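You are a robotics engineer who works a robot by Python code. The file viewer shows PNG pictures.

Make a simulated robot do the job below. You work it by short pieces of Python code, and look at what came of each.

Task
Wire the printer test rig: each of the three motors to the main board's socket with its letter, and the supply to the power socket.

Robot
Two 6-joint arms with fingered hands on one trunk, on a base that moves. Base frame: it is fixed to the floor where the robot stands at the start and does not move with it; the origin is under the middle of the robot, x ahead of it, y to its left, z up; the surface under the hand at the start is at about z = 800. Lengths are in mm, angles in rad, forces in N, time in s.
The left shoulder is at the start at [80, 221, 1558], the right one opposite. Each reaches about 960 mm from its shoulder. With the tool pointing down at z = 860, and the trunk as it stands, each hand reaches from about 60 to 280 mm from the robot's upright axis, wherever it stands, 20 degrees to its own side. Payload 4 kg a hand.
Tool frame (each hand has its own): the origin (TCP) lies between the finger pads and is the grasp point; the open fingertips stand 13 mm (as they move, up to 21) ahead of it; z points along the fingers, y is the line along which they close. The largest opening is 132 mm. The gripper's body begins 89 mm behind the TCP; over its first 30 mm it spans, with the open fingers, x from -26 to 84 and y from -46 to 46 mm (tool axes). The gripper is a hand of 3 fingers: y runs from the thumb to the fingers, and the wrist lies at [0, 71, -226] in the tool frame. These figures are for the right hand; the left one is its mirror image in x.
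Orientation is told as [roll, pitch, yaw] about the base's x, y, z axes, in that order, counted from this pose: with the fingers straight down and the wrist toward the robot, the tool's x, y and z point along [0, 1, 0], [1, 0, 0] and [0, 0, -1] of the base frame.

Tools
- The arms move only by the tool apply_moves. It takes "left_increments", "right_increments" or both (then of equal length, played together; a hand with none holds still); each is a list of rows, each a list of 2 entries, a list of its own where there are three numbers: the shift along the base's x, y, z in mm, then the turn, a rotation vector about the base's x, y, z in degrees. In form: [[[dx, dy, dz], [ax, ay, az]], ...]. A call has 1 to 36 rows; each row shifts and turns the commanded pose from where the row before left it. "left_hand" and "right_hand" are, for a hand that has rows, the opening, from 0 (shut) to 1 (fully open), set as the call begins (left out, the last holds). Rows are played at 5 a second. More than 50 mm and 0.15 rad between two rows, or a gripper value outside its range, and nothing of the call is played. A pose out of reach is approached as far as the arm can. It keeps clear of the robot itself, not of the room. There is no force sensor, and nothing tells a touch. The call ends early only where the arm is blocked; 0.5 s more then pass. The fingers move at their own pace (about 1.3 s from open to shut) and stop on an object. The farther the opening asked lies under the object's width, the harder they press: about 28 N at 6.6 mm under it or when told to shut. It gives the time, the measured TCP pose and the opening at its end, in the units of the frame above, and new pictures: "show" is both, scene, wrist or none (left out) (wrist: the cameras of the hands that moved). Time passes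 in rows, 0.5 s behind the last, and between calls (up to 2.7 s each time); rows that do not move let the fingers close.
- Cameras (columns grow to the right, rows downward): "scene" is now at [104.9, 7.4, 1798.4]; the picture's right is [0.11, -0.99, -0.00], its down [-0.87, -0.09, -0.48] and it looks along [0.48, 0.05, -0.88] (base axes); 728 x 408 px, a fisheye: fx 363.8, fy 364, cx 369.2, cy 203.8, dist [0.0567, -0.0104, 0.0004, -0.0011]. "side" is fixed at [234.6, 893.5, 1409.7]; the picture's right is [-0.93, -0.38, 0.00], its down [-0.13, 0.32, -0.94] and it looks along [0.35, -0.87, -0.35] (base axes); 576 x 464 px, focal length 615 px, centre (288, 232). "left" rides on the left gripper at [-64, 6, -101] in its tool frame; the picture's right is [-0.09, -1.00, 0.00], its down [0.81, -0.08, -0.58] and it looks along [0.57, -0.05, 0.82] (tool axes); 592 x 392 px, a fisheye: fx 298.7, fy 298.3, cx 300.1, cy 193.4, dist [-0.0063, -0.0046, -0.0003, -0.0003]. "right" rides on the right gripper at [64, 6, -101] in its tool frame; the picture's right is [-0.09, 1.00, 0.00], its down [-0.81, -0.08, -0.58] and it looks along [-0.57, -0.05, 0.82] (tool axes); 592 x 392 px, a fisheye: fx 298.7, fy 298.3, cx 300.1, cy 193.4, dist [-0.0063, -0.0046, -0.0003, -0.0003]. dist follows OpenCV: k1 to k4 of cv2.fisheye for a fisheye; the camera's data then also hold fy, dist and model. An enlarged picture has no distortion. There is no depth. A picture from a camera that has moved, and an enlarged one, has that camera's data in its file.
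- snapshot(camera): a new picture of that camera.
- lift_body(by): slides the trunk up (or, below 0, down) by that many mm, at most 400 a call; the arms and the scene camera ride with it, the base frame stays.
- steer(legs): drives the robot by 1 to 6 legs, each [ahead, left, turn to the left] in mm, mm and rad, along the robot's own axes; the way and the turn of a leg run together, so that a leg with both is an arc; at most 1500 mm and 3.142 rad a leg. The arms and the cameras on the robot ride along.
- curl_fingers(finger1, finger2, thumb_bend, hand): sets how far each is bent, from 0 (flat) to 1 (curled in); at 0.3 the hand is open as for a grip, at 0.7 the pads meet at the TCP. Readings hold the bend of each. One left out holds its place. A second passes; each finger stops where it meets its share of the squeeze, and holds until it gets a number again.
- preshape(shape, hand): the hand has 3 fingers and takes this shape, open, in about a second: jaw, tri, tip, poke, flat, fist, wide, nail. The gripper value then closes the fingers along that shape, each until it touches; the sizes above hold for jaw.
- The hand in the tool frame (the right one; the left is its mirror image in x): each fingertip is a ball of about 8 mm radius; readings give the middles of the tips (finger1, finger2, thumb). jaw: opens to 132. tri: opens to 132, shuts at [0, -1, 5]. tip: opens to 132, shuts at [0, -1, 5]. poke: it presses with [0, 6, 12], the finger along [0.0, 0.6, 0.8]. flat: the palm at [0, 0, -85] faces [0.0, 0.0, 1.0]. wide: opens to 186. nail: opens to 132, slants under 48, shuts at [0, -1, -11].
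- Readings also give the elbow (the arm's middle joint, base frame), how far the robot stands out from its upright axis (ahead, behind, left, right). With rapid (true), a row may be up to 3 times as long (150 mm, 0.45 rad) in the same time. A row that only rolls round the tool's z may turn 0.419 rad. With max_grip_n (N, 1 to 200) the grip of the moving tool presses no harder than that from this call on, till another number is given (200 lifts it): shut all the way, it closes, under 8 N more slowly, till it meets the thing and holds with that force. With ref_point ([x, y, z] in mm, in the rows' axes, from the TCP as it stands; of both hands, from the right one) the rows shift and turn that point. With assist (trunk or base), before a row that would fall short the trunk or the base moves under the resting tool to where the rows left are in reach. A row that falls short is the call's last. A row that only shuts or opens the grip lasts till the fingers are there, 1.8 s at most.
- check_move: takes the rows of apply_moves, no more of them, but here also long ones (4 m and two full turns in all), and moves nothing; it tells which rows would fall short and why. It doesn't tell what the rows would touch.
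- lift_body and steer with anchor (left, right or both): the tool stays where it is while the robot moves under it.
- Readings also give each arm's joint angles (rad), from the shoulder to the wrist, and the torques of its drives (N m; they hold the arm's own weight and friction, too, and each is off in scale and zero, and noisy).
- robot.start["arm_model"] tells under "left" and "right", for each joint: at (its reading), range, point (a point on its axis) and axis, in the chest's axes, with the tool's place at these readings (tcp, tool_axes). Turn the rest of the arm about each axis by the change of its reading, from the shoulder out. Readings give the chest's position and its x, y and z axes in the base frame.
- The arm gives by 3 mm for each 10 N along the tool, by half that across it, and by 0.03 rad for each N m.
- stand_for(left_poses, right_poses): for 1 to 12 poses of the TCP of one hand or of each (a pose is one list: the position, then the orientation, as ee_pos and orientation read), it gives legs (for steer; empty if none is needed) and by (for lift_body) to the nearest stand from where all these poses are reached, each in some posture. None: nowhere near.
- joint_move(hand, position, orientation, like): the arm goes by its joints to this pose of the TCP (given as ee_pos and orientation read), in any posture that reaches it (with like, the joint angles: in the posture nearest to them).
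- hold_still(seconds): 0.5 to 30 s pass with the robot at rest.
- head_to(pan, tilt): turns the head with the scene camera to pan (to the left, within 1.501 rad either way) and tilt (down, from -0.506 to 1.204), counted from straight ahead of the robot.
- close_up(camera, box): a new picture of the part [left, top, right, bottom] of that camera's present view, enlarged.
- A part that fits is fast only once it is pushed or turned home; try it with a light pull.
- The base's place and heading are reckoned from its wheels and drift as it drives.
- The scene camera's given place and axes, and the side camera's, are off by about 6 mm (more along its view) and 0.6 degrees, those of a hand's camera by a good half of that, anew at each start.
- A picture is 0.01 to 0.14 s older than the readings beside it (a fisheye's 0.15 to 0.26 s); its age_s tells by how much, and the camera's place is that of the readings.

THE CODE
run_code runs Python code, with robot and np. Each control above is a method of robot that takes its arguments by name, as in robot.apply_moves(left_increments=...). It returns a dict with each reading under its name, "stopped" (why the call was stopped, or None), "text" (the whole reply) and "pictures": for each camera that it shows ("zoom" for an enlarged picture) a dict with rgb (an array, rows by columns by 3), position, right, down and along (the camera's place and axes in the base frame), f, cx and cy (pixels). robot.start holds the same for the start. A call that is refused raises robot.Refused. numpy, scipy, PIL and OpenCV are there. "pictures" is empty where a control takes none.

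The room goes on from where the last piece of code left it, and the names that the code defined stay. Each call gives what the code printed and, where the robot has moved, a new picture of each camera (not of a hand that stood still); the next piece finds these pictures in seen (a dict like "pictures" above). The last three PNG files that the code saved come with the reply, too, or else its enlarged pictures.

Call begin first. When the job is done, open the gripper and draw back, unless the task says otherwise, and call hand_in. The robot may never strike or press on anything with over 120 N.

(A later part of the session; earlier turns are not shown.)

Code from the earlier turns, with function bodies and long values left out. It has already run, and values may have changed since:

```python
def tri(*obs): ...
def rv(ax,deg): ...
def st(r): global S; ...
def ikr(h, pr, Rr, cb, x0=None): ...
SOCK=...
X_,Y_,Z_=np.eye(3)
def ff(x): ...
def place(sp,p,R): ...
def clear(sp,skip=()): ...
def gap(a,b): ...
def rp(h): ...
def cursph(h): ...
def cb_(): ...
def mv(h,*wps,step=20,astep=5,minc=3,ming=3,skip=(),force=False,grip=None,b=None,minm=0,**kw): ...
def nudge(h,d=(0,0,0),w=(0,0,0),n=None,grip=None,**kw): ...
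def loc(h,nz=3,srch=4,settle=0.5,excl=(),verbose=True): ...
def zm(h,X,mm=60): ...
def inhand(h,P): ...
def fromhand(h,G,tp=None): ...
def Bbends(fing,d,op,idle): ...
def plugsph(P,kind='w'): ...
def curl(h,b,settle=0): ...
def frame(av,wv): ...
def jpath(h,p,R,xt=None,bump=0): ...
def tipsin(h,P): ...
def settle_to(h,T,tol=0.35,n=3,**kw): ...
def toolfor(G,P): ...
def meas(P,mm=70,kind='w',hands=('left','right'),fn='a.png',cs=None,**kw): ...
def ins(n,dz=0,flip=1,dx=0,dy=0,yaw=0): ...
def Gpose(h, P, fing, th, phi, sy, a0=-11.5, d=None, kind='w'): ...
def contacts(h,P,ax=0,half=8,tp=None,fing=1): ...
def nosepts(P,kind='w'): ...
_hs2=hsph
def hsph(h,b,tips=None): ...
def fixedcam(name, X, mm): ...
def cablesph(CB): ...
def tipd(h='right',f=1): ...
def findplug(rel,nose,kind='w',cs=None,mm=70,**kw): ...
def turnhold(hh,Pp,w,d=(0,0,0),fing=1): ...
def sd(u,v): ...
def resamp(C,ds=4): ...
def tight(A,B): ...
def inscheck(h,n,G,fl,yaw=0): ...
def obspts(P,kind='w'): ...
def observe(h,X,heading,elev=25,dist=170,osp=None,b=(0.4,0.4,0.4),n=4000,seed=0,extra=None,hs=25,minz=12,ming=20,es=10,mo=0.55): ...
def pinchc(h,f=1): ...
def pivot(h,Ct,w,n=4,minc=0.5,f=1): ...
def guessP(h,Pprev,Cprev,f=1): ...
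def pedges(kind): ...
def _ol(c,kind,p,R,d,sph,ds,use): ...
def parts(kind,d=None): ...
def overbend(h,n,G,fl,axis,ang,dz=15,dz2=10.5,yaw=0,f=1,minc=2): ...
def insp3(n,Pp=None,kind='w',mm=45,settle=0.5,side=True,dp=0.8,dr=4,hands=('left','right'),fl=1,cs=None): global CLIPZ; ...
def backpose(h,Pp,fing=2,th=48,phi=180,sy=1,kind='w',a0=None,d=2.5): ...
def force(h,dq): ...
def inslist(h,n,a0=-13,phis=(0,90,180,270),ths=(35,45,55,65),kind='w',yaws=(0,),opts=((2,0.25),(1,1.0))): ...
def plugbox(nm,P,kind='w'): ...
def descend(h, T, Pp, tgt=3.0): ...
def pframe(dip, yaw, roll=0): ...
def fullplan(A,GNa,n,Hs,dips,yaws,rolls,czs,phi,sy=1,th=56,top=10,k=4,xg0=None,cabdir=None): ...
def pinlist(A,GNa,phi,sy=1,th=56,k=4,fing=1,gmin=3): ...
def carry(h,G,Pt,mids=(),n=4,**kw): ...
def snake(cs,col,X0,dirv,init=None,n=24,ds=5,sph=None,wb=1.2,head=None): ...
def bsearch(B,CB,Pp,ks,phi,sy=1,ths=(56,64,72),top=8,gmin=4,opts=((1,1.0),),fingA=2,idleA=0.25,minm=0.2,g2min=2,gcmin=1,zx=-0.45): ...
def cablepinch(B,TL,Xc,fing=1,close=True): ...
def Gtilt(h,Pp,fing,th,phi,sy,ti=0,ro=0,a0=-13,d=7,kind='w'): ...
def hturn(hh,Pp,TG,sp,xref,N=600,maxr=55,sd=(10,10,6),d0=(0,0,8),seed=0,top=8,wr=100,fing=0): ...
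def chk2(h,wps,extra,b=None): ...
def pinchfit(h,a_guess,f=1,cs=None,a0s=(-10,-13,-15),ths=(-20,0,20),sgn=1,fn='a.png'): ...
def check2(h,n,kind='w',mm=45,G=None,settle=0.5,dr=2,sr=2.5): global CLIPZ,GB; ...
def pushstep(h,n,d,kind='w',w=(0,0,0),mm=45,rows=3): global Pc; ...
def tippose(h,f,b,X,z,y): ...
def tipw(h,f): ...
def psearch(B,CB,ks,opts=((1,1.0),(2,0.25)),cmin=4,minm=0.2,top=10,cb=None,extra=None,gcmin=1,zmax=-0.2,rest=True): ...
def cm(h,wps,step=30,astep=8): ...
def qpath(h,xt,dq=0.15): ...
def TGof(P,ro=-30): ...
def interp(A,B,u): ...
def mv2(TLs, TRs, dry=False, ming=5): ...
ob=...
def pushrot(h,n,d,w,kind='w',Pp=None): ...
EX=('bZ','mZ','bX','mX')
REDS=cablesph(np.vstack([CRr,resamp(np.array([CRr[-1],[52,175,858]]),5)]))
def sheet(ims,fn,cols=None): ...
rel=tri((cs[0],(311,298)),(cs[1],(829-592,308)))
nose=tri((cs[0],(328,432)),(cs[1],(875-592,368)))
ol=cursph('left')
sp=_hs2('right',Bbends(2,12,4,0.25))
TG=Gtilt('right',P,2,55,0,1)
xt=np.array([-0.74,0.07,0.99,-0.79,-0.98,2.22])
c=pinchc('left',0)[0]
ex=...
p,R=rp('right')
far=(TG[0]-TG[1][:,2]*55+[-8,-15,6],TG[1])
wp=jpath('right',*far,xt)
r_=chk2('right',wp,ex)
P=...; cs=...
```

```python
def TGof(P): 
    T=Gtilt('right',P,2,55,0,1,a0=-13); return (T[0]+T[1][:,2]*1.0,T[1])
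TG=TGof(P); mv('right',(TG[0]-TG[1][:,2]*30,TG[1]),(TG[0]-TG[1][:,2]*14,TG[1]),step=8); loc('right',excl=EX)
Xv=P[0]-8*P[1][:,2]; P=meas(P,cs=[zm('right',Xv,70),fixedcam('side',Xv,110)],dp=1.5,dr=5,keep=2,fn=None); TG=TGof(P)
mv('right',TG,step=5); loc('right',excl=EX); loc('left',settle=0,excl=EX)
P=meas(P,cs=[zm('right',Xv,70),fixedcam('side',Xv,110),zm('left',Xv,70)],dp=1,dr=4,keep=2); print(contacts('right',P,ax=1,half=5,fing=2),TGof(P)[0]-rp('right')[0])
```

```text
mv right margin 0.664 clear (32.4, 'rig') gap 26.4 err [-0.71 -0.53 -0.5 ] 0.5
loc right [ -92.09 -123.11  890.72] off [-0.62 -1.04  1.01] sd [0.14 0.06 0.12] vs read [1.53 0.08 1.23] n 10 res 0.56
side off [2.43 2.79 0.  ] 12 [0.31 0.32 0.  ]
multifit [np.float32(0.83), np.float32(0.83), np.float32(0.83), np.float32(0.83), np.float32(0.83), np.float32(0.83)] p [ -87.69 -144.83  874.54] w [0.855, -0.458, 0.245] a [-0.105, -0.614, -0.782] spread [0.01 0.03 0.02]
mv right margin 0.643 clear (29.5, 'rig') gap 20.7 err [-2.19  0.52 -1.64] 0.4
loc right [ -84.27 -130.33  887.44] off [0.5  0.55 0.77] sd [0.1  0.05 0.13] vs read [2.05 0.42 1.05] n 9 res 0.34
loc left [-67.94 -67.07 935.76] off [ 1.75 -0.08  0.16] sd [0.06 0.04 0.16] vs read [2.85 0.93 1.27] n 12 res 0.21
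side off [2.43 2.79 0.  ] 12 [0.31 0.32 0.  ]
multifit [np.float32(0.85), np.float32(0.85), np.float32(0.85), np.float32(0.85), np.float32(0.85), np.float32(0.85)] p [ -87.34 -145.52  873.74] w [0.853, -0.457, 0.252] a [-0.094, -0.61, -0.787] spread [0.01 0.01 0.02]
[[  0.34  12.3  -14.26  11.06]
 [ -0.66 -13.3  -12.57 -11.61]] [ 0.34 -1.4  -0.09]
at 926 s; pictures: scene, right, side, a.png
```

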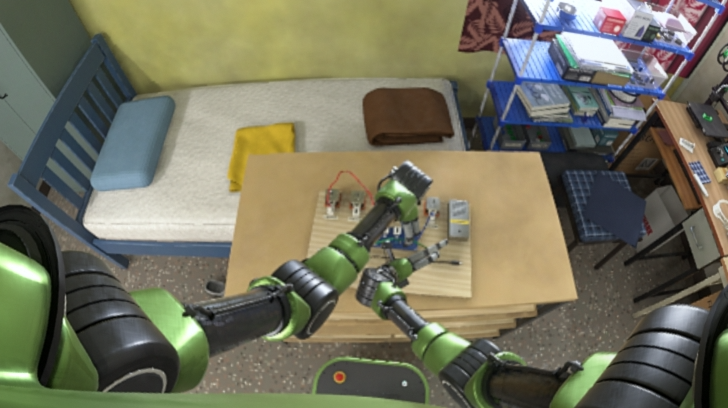

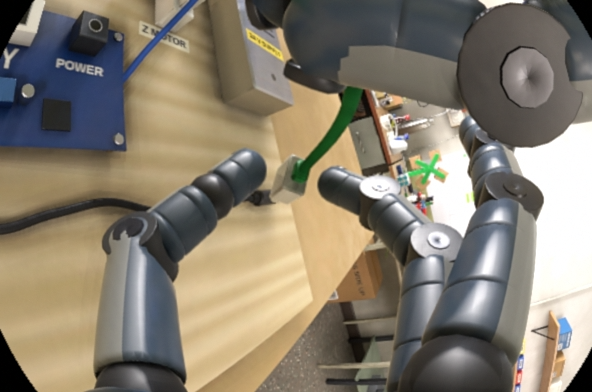

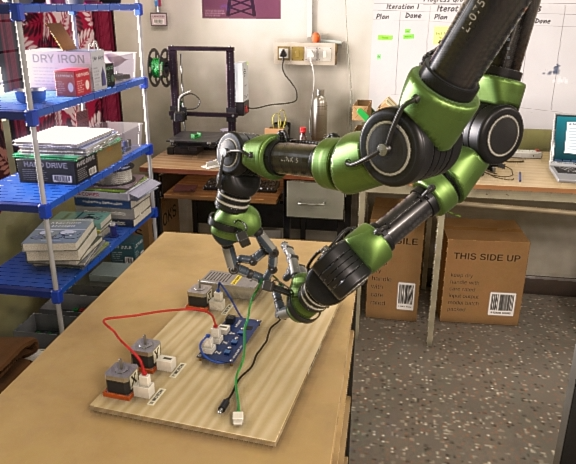

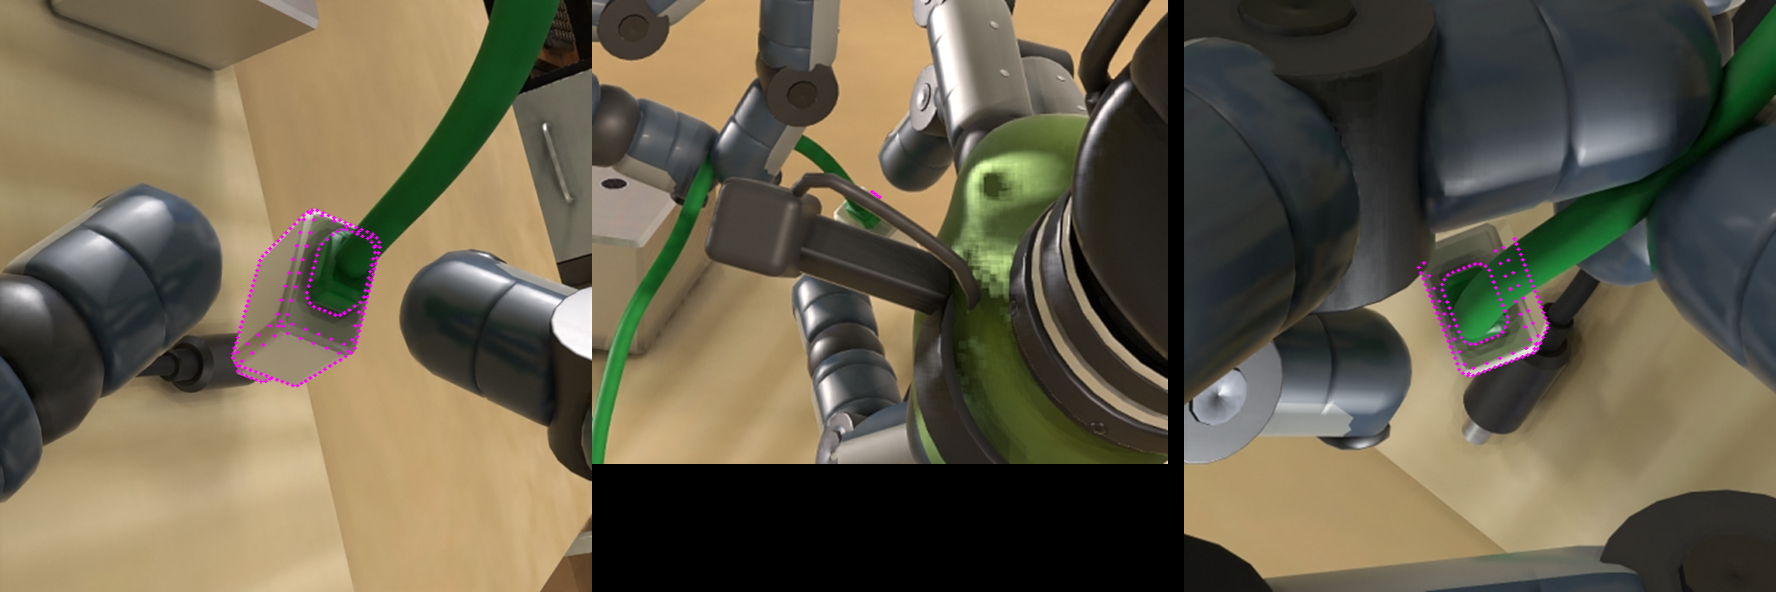

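```python
nudge('right',[0.7,-1.5,-0.2],n=2,max_grip_n=28)
curl('right',[None,0.76,0.69],0.6); curl('right',[None,None,0.73],0.6); print('tipd',tipd('right',1))
loc('right',settle=0,excl=EX,verbose=False); loc('left',settle=0,excl=EX,verbose=False); C,u=pinchc('right',1)
csp=[zm('right',C,60),zm('left',C,60)]
P=pinchfit('right',P[1][:,2],f=1,cs=csp,a0s=(-13,),ths=(-8,0,8)); print(P); GB=inhand('right',P); inscheck('right','bY',GB,-1)
```

```text
curl right [0.25, 0.74, 0.69] [[11.5, 78.4, 2.8], [-12.4, 3.6, -0.7], [-0.1, -11.8, 4.1]]
curl right [0.25, 0.69, 0.74] [[11.5, 78.4, 2.8], [-11.6, 10.9, 3.5], [-0.2, -4.0, 2.4]]
tipd 18.8
[0.8, 0.8, 0.79]
multifit [np.float32(0.78), np.float32(0.78), np.float32(0.78), np.float32(0.78), np.float32(0.77), np.float32(0.77)] p [ -89.93 -142.2   877.26] w [0.855, -0.48, 0.197] a [-0.061, -0.47, -0.88] spread [0.02 0.04 0.04]
[[ 29.7   46.25 -67.95]
 [  2.73  10.08 -12.3 ]
 [  4.05  -9.01 -11.19]]
(array([ -89.93, -142.2 ,  877.26]), array([[ 0.86, -0.51, -0.06],
       [-0.48, -0.74, -0.47],
       [ 0.2 ,  0.43, -0.88]]))
ins bY [  2.96 -29.69 847.  ] z [ 0.84 -0.15 -0.52] [(69, (-1.0, 'plugbX')), (70, (-1.0, 'plugbX')), (68, (0.7, 'plugbX'))] (array([-0.5 ,  0.14,  0.9 ,  0.25, -0.39,  1.02]), np.float64(0.6043943287516316))
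at 930 s; pictures: scene, right, side, a.png
```

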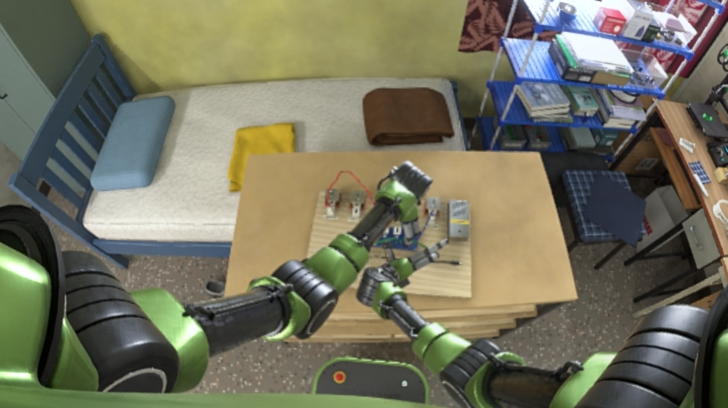

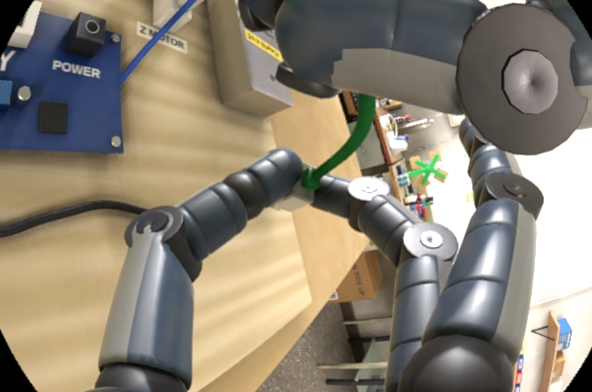

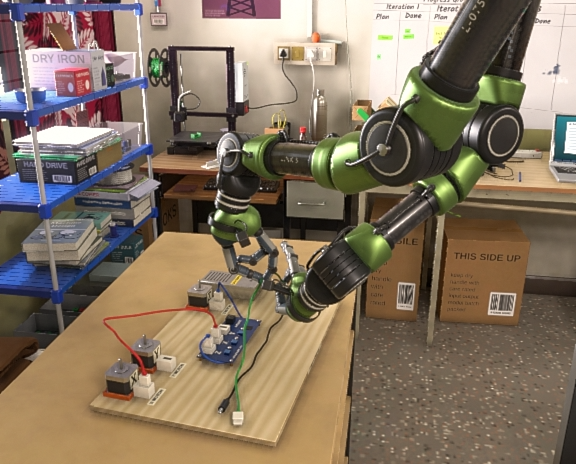

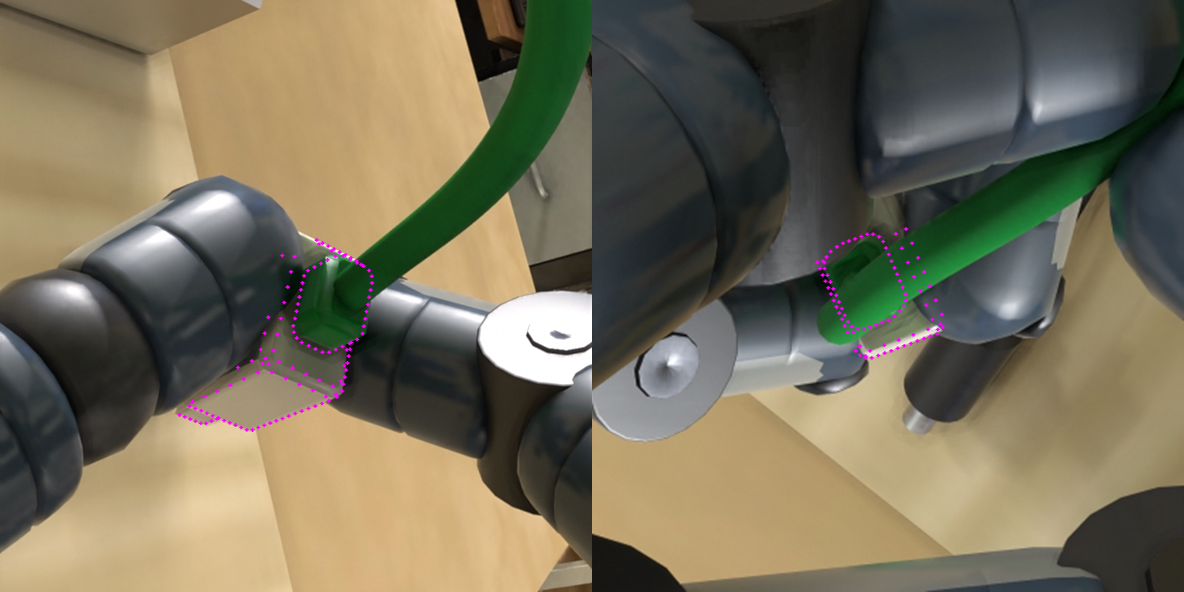

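```python
b=Bbends(2,12,4,0.25); curl('right',[None,b[1],b[2]],1.0)
loc('right',settle=0,excl=EX,verbose=False); loc('left',settle=0,excl=EX,verbose=False)
P0=(np.array([-87.34,-145.52,873.74]),frame(np.array([-0.094,-0.61,-0.787]),np.array([0.853,-0.457,0.252]))); Xv=P0[0]-8*P0[1][:,2]
P=meas(P0,cs=[zm('right',Xv,70),zm('left',Xv,70)],dp=1.5,dr=8,keep=2); print(contacts('right',P,ax=1,half=5,fing=2))
```

```text
curl right [0.25, 0.65, 0.66] [[11.5, 78.4, 2.8], [-11.7, 16.4, 4.8], [-0.4, -16.5, 3.6]]
multifit [np.float32(0.84), np.float32(0.84), np.float32(0.84), np.float32(0.84), np.float32(0.84), np.float32(0.84)] p [ -88.05 -144.4   873.28] w [0.837, -0.484, 0.256] a [-0.1, -0.594, -0.798] spread [0.01 0.03 0.02]
[[  3.15  12.3  -13.21   9.52]
 [  1.37 -13.3  -11.15 -13.23]]
at 932 s; pictures: scene, right, side, a.png
```

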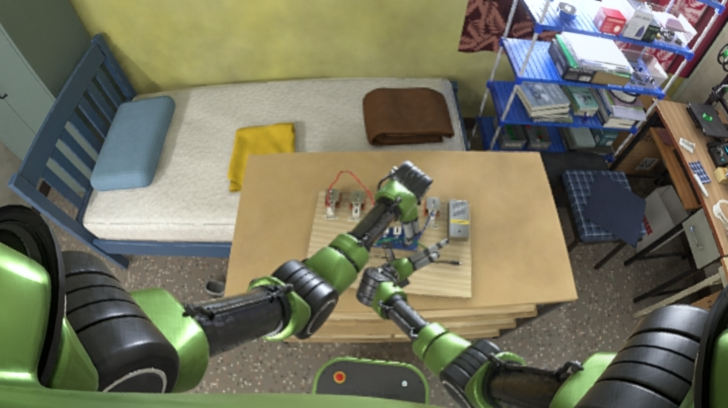

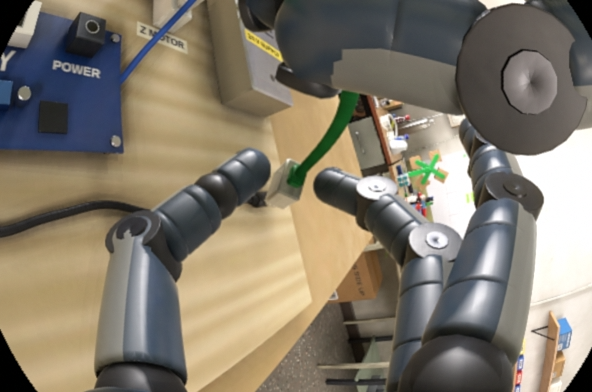

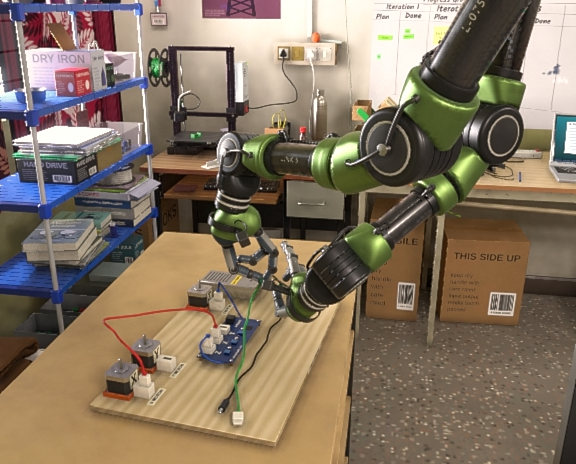

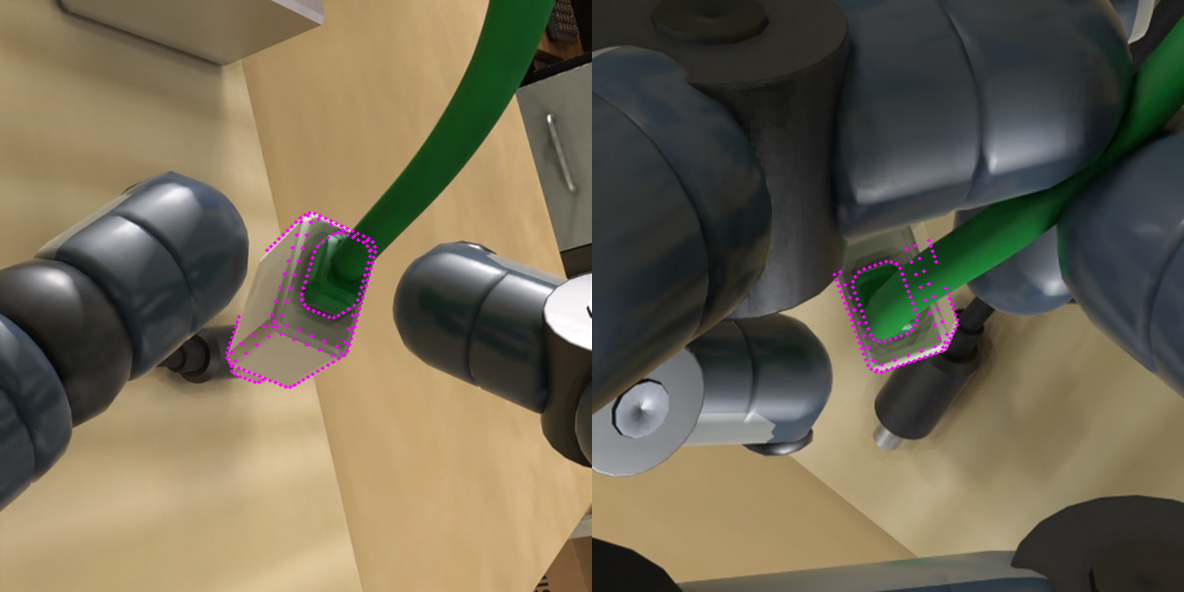

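```python
nudge('right',-3.0*P[1][:,0]-1.5*P[1][:,2]-1.0*P[1][:,1],n=2); loc('right',excl=EX,verbose=False); print(contacts('right',P,ax=1,half=5,fing=2))
curl('right',[None,0.76,0.69],0.6); curl('right',[None,None,0.71],0.6); print('tipd',tipd('right',1))
loc('right',settle=0,excl=EX,verbose=False); loc('left',settle=0,excl=EX,verbose=False); C,u=pinchc('right',1)
csp=[zm('right',C,60),zm('left',C,60)]
P=pinchfit('right',P[1][:,2],f=1,cs=csp,a0s=(-13,),ths=(-8,0,8)); print(P); GB=inhand('right',P); inscheck('right','bY',GB,-1)
```

```text
[[ -0.47  12.3  -15.14  10.64]
 [ -2.25 -13.3  -13.03 -12.11]]
curl right [0.25, 0.71, 0.69] [[11.5, 78.4, 2.8], [-12.3, 7.2, 0.6], [-0.4, -10.4, 3.5]]
curl right [0.25, 0.7, 0.7] [[11.5, 78.4, 2.8], [-11.8, 10.6, 2.4], [0.6, -7.1, 4.3]]
tipd 21.7
[0.79, 0.79, 0.79]
multifit [np.float32(0.79), np.float32(0.79), np.float32(0.79), np.float32(0.79), np.float32(0.79), np.float32(0.79)] p [ -87.55 -144.3   876.45] w [0.833, -0.471, 0.292] a [-0.05, -0.588, -0.807] spread [0.01 0.01 0.02]
[[ 30.92  51.06 -62.88]
 [ -3.35  10.34 -14.5 ]
 [ -1.51 -10.94 -12.27]]
(array([ -87.55, -144.3 ,  876.45]), array([[ 0.83, -0.55, -0.05],
       [-0.47, -0.66, -0.59],
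       [ 0.29,  0.51, -0.81]]))
ins bY [ -2.68 -30.62 850.49] z [ 0.8  -0.04 -0.6 ] [(71, (2.3, 'plugbX')), (70, (3.2, 'plugbX')), (74, (3.3, 'bY'))] (array([-0.42,  0.09,  1.01,  0.57, -0.54,  0.72]), np.float64(0.7061479646961379))
at 936 s; pictures: scene, right, side, a.png
```

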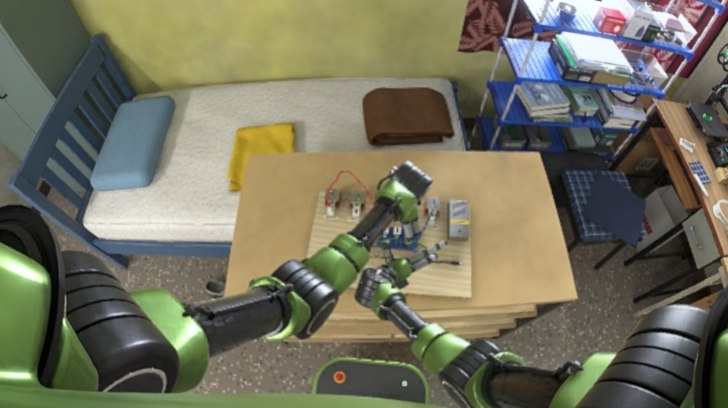

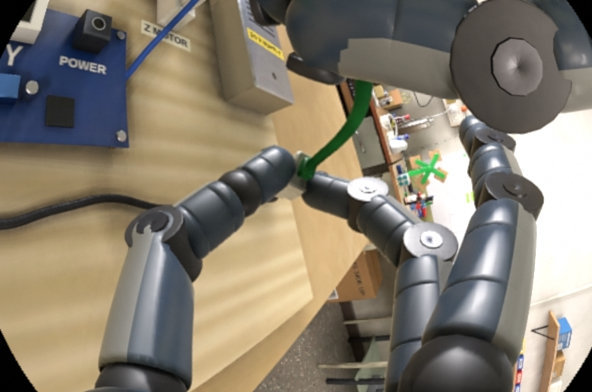

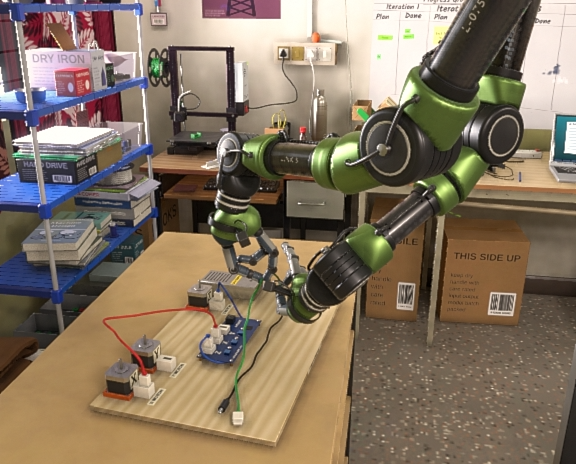

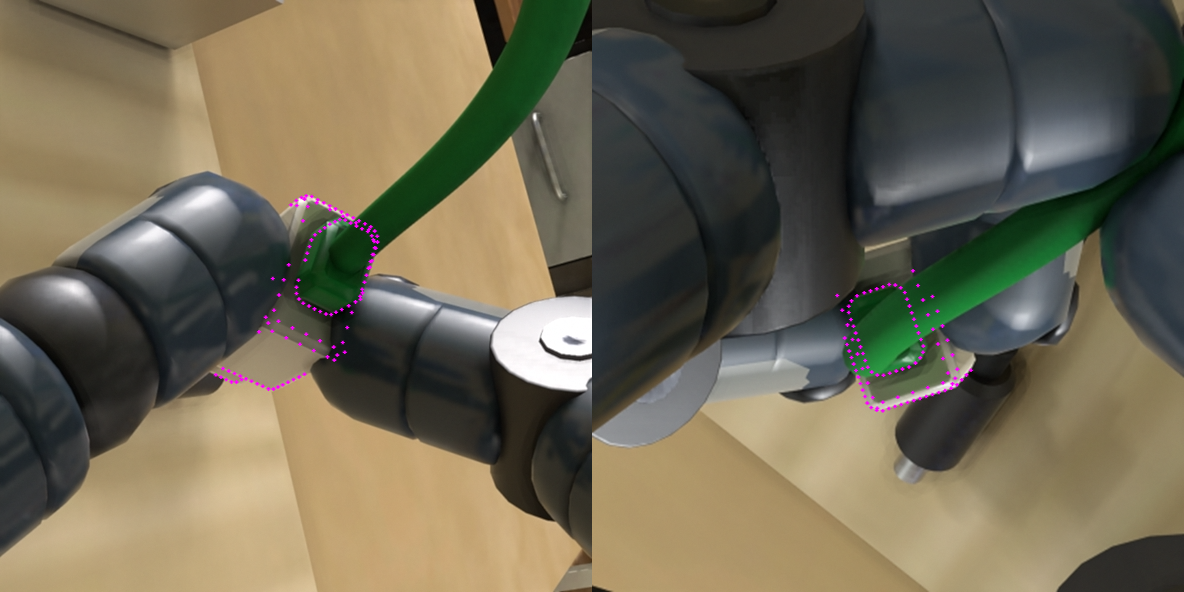

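```python
curl('right',[None,0.76,0.72],0.6); print('tipd',tipd('right',1))
loc('right',settle=0,excl=EX,verbose=False); C,u=pinchc('right',1)
P=meas(fromhand('right',GB),cs=[zm('right',C,60),zm('left',C,60)],dp=1.5,dr=6,keep=2); print(tipsin('right',P)); GB=inhand('right',P); inscheck('right','bY',GB,-1)
```

```text
curl right [0.25, 0.7, 0.69] [[11.5, 78.4, 2.8], [-12.3, 10.0, 3.3], [-0.1, -7.7, 1.6]]
tipd 21.6
multifit [np.float32(0.77), np.float32(0.77), np.float32(0.76), np.float32(0.76), np.float32(0.76), np.float32(0.75)] p [ -86.76 -142.16  874.92] w [0.903, -0.362, 0.233] a [0.011, -0.522, -0.853] spread [0.02 0.09 0.04]
[[ 25.14  51.12 -67.78]
 [ -3.49  10.69 -14.86]
 [ -1.52 -10.55 -12.61]]
ins bY [ -1.11 -31.21 850.11] z [ 0.78 -0.21 -0.59] [(71, (0.2, 'plugbX')), (70, (0.2, 'plugbX')), (69, (1.7, 'plugbX'))] (array([-0.52,  0.14,  0.96,  0.15, -0.51,  1.23]), np.float64(0.6608176168106181))
at 938 s; pictures: scene, side, a.png
```

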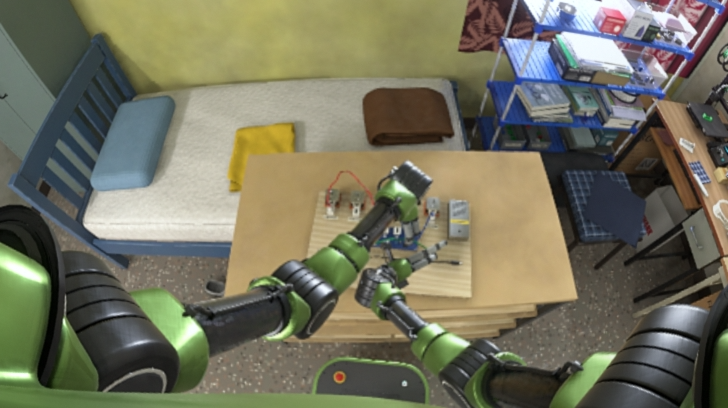

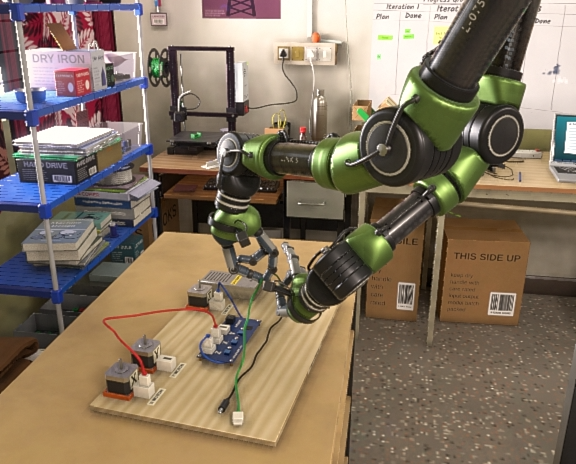

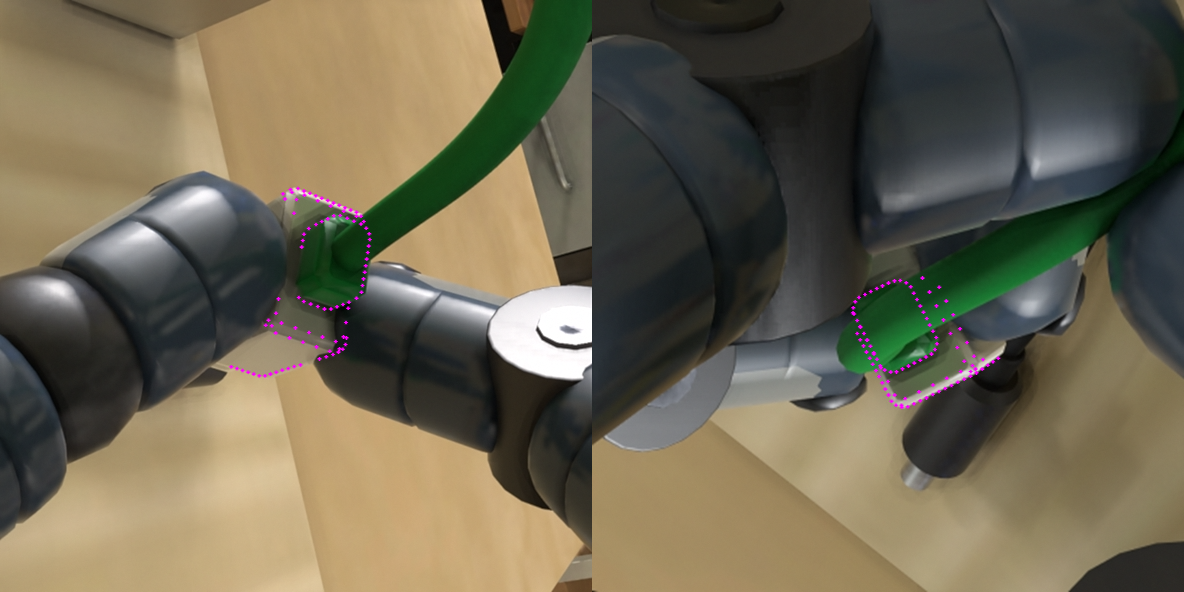

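```python
curl('right',[None,0.75,None],0.6); print('tipd',tipd('right',1))
loc('right',settle=0,excl=EX,verbose=False); C,u=pinchc('right',1)
P=pinchfit('right',P[1][:,2],f=1,cs=[zm('right',C,60),zm('left',C,60)],a0s=(-13,),ths=(-6,0,6)); GB=inhand('right',P); inscheck('right','bY',GB,-1)
```

```text
curl right [0.25, 0.68, 0.75] [[11.5, 78.4, 2.8], [-11.8, 11.8, 4.4], [-0.2, -6.1, 1.8]]
tipd 21.5
[0.77, 0.77, 0.76]
multifit [np.float32(0.77), np.float32(0.77), np.float32(0.77), np.float32(0.77), np.float32(0.76), np.float32(0.76)] p [ -85.68 -140.56  874.59] w [0.936, -0.296, 0.193] a [0.064, -0.394, -0.917] spread [0.19 0.61 0.57]
[[ 20.26  44.   -74.84]
 [ -3.75  11.53 -16.67]
 [ -0.72  -9.36 -11.61]]
ins bY [ -1.19 -30.32 848.93] z [ 0.76 -0.37 -0.54] [(69, (-1.7, 'plugbX')), (68, (-0.8, 'plugbX')), (70, (0.9, 'plugbX'))] (array([-0.6 ,  0.23,  0.83, -0.25, -0.55,  1.66]), np.float64(0.5300600229795902))
at 939 s; pictures: scene, side, a.png
```

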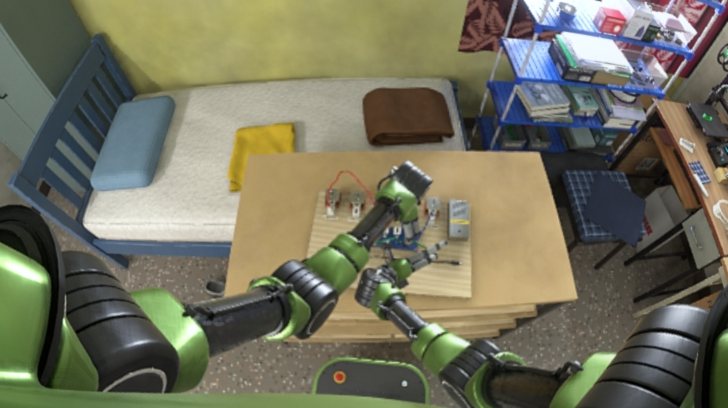

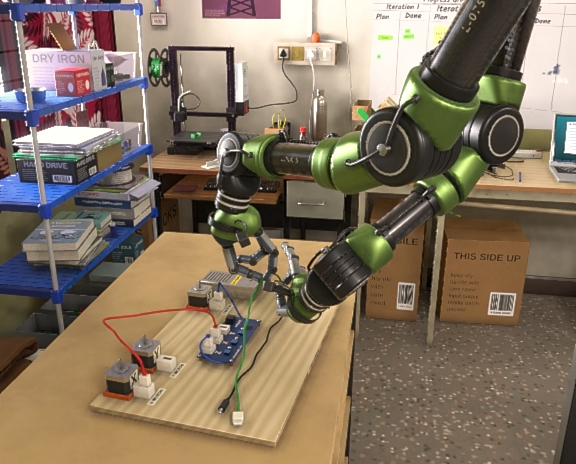

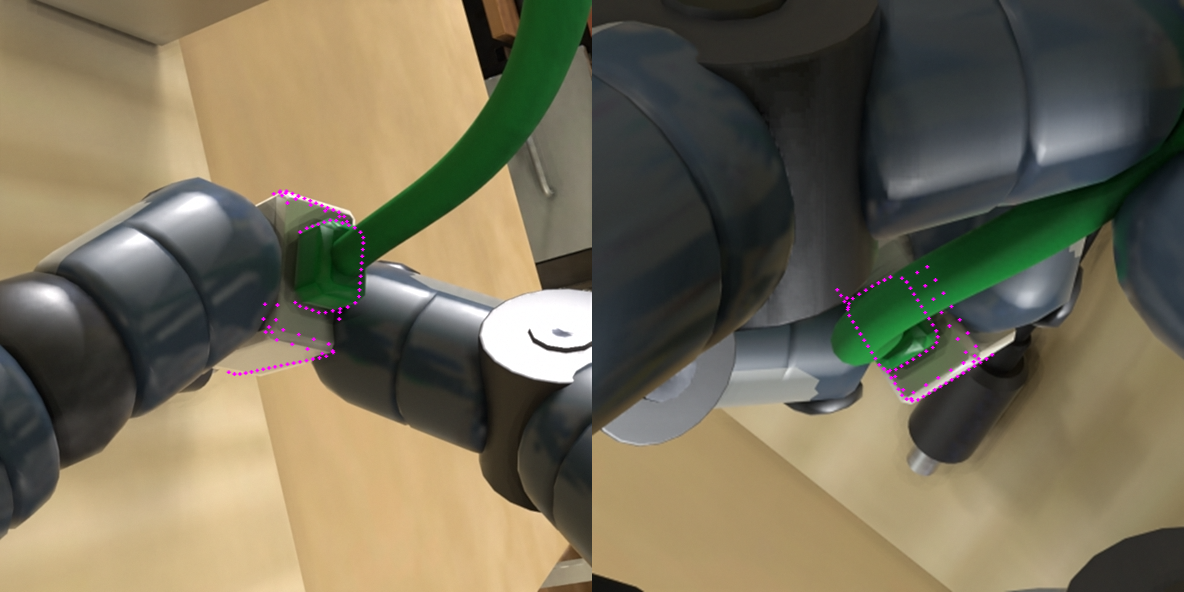

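```python
b=Bbends(2,13,4,0.25); curl('right',[None,b[1],b[2]],1.2)
loc('right',settle=0,excl=EX,verbose=False); loc('left',settle=0,excl=EX,verbose=False)
P=meas(P0,cs=[zm('right',Xv,70),zm('left',Xv,70)],dp=2,dr=10,keep=2,fn=None)
for ro in (0,8,16): T=Gtilt('right',P,2,55,0,1,ro=ro,a0=-12.3); print(ro,contacts('right',P,ax=1,half=5,fing=2,tp=T))
TG=Gtilt('right',P,2,55,0,1,ro=12,a0=-12.3); TG=(TG[0]+0.5*P[1][:,0],TG[1]); mv('right',TG,step=3,astep=3); loc('right',excl=EX,verbose=False); settle_to('right',TG,n=2,excl=EX)
P=meas(P,cs=[zm('right',Xv,70),zm('left',Xv,70)],dp=1,dr=4,keep=2); print(contacts('right',P,ax=1,half=5,fing=2))
```

```text
curl right [0.25, 0.64, 0.64] [[11.5, 78.4, 2.8], [-11.4, 17.5, 4.7], [0.6, -18.7, 3.8]]
multifit [np.float32(0.83), np.float32(0.83), np.float32(0.83), np.float32(0.83), np.float32(0.83), np.float32(0.83)] p [ -88.1  -143.75  872.85] w [0.831, -0.493, 0.258] a [-0.105, -0.593, -0.798] spread [0.   0.02 0.02]
0 [[  0.32  12.3  -12.84  10.34]
 [ -0.73 -13.3  -11.28 -12.32]]
8 [[ -1.38  12.3  -12.88  10.43]
 [  1.12 -13.3  -11.27 -12.35]]
16 [[ -3.07  12.3  -13.04  10.78]
 [  2.96 -13.3  -11.12 -12.67]]
mv right margin 0.246 clear (26.3, 'rig') gap 18.9 err [-1.67  0.55 -0.25] 0.3
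settled right [-0.29  0.32  0.02]
multifit [np.float32(0.84), np.float32(0.84), np.float32(0.84), np.float32(0.84), np.float32(0.84), np.float32(0.84)] p [ -88.02 -143.57  872.83] w [0.831, -0.491, 0.26] a [-0.099, -0.591, -0.8] spread [0.   0.01 0.01]
[[ -1.32  12.3  -12.73  10.41]
 [  3.08 -13.3  -10.72 -12.69]]
at 945 s; pictures: scene, right, side, a.png
```

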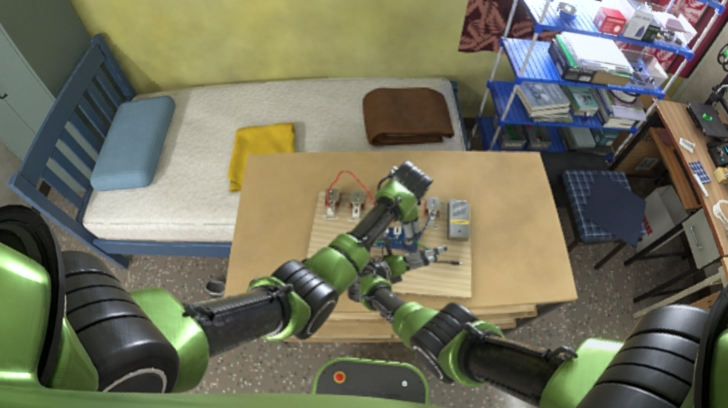

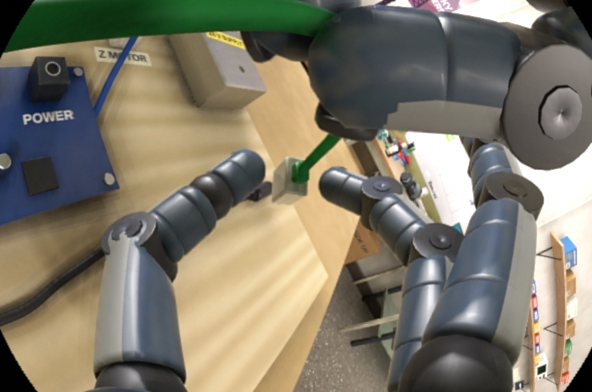

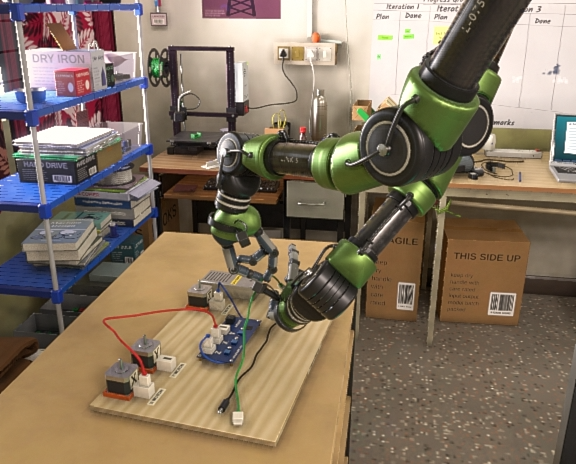

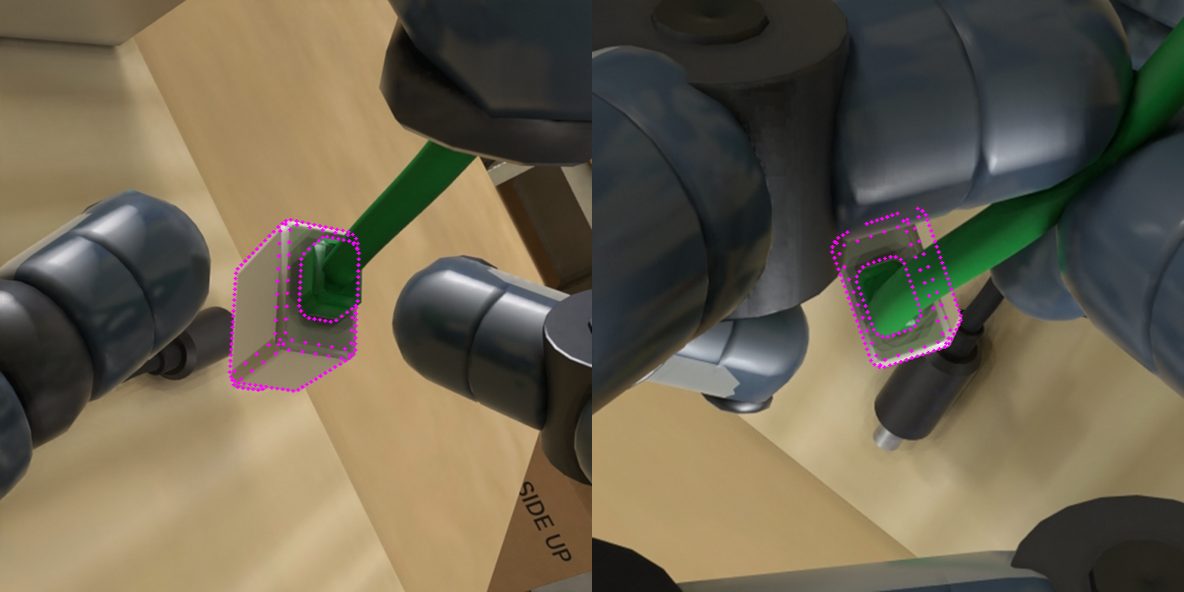

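```python
nudge('right',-0.6*P[1][:,0]-0.6*P[1][:,2],n=1)
curl('right',[None,0.76,0.69],0.6); curl('right',[None,None,0.715],0.6); print('tipd',tipd('right',1))
loc('right',settle=0,excl=EX,verbose=False); C,u=pinchc('right',1)
P=pinchfit('right',P[1][:,2],f=1,cs=[zm('right',C,60),zm('left',C,60)],a0s=(-12,),ths=(-6,0,6)); GB=inhand('right',P); inscheck('right','bY',GB,-1)
```

```text
curl right [0.25, 0.75, 0.67] [[11.5, 78.4, 2.8], [-11.9, -1.8, -1.5], [0.9, -15.5, 5.0]]
curl right [0.25, 0.72, 0.7] [[11.5, 78.4, 2.8], [-11.9, 5.0, 1.2], [-0.2, -8.4, 7.0]]
tipd 18.7
[0.74, 0.68, 0.65]
multifit [np.float32(0.82), np.float32(0.82), np.float32(0.82), np.float32(0.82), np.float32(0.82), np.float32(0.81)] p [ -90.16 -138.53  868.41] w [0.321, -0.879, 0.353] a [-0.264, -0.44, -0.858] spread [0.07 0.05 0.02]
[[ 42.17  46.94 -69.14]
 [  3.15   9.76 -13.81]
 [  2.91  -9.13 -14.27]]
ins bY [  0.84 -35.16 853.25] z [ 0.87  0.33 -0.37] [(72, (4.8, 'bY')), (71, (5.0, 'bY')), (73, (5.0, 'bY'))] (array([-0.2 ,  0.14,  0.77,  1.3 , -0.71, -0.49]), np.float64(0.46783973569545906))
at 949 s; pictures: scene, right, side, a.png
```

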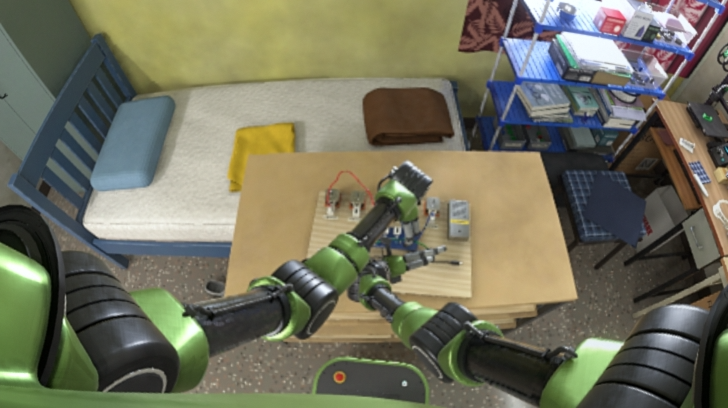

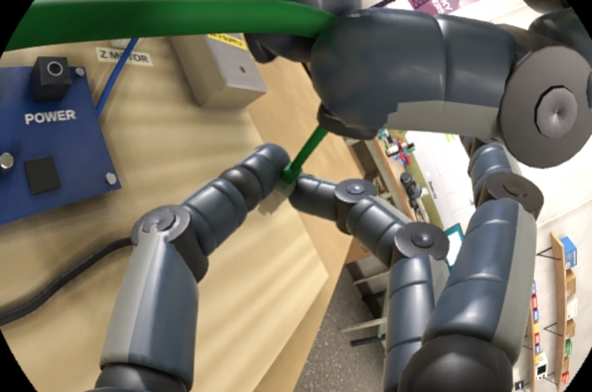

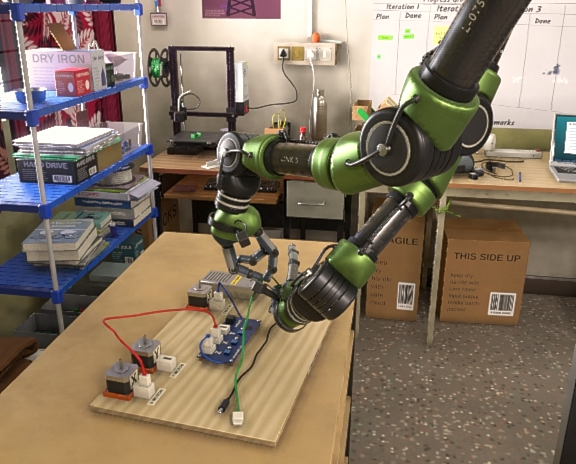

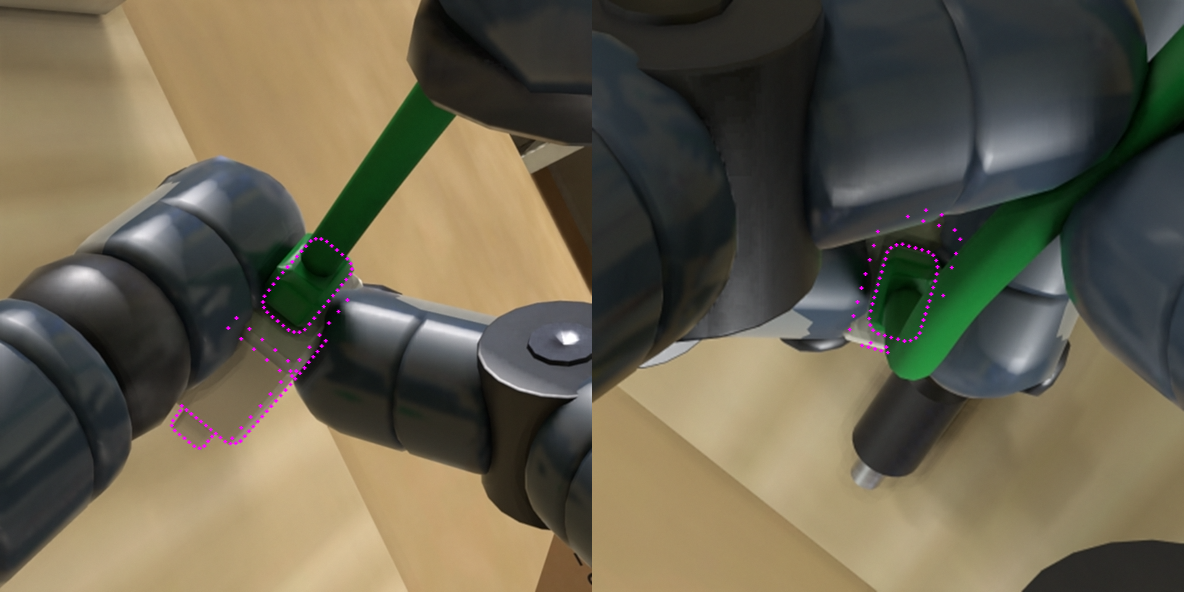

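```python
p,R=rp('left'); print(tight(cursph('left'),cursph('right')))
wp=[(p+[6,3,12],R),(p+[25,15,45],R),(p+[45,40,85],R)]; print(chk2('left',wp,REDS,b=[0.66,1,0.66]))
curl('left',[0.665,None,0.67],0.5); mv('left',*wp,step=10)
loc('right',excl=EX); loc('left',settle=0,excl=EX)
P=meas(fromhand('right',GB),dp=1,dr=5,keep=2); GB=inhand('right',P); print(tipsin('right',P),S['right_fingertips']); inscheck('right','bY',GB,-1)
Ti=toolfor(GB,ins('bY',9,-1)); osp=place(hsph('right',S['right_bend'],S['right_fingertips']),*Ti)
CGb=np.array([[0,-36,865],[0,-31,895],[-5,-10,910],[-10,25,912],[-15,70,895],[-40,130,850],[-100,160,818]])
pts=np.vstack([nosepts(ins('bY',8.4,-1)),SOCK['bY']+[[7,0,0],[0,2.7,0],[0,-2.7,0]]])
ob=observe('left',pts,0,60,180,osp=osp,extra=np.vstack([REDS,cablesph(resamp(CGb,6))]),b=tuple(S['left_bend']),hs=20,es=8,n=6000,mo=0.5,ming=15); print(ob[0],ob[1][:,2])
```

```text
(np.float64(15.8), np.int64(20), array([-92.69, -64.18, 950.65,   9.8 ]), np.int64(5), array([-125.74,  -76.22,  940.81,   10.92]))
(0.54, (86.6, 'relbX'), 16.0, array([-0.43,  0.43,  1.25, -0.18, -1.47, -2.26]))
curl left [0.66, 1.0, 0.67] [[-12.3, 13.7, 6.2], [12.0, -20.4, -43.9], [0.5, -13.2, 3.6]]
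mv left margin 0.54 clear (87.3, 'relbX') gap 16.1 err [-0.48 -2.15  1.2 ] 0.1
loc right [ -83.57 -129.82  886.44] off [-0.77 -1.5   1.27] sd [0.23 0.15 0.3 ] vs read [ 1.28 -1.32  0.14] n 6 res 0.45
loc left [ -22.99  -29.14 1020.93] off [ 1.2   0.34 -0.11] sd [0.08 0.05 0.18] vs read [ 2.9   1.25 -0.06] n 17 res 0.27
multifit [np.float32(0.8), np.float32(0.8), np.float32(0.8), np.float32(0.8), np.float32(0.79), np.float32(0.79)] p [ -90.2  -138.96  868.04] w [0.326, -0.881, 0.343] a [-0.267, -0.434, -0.86] spread [0.06 0.06 0.04]
[[ 40.98  47.35 -69.88]
 [  2.69   9.8  -14.29]
 [  2.59  -9.09 -14.77]] [[11.5, 78.4, 2.8], [-11.9, 5.0, 1.2], [-0.2, -8.4, 7.0]]
ins bY [  0.4  -35.19 853.73] z [ 0.88  0.32 -0.36] [(72, (5.3, 'bY')), (71, (5.4, 'bY')), (73, (5.5, 'bY'))] (array([-0.2 ,  0.13,  0.77,  1.31, -0.69, -0.5 ]), np.float64(0.47153716544934937))
Traceback (most recent call last):
  File "code330", line 9, in <module>
    ob=observe('left',pts,0,60,180,osp=osp,extra=np.vstack([REDS,cablesph(resamp(CGb,6))]),b=tuple(S['left_bend']),hs=20,es=8,n=6000,mo=0.5,ming=15); print(ob[0],ob[1][:,2])
  File "code153", line 26, in observe
    print('observe',len(cand),np.round(best[1][3:],2),best[2],round(best[3],2)); return best[1][1],best[1][2],best[2]
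                                       ~~~~^^^
TypeError: 'NoneType' object is not subscriptable
at 954 s; pictures: scene, left, side, a.png
```

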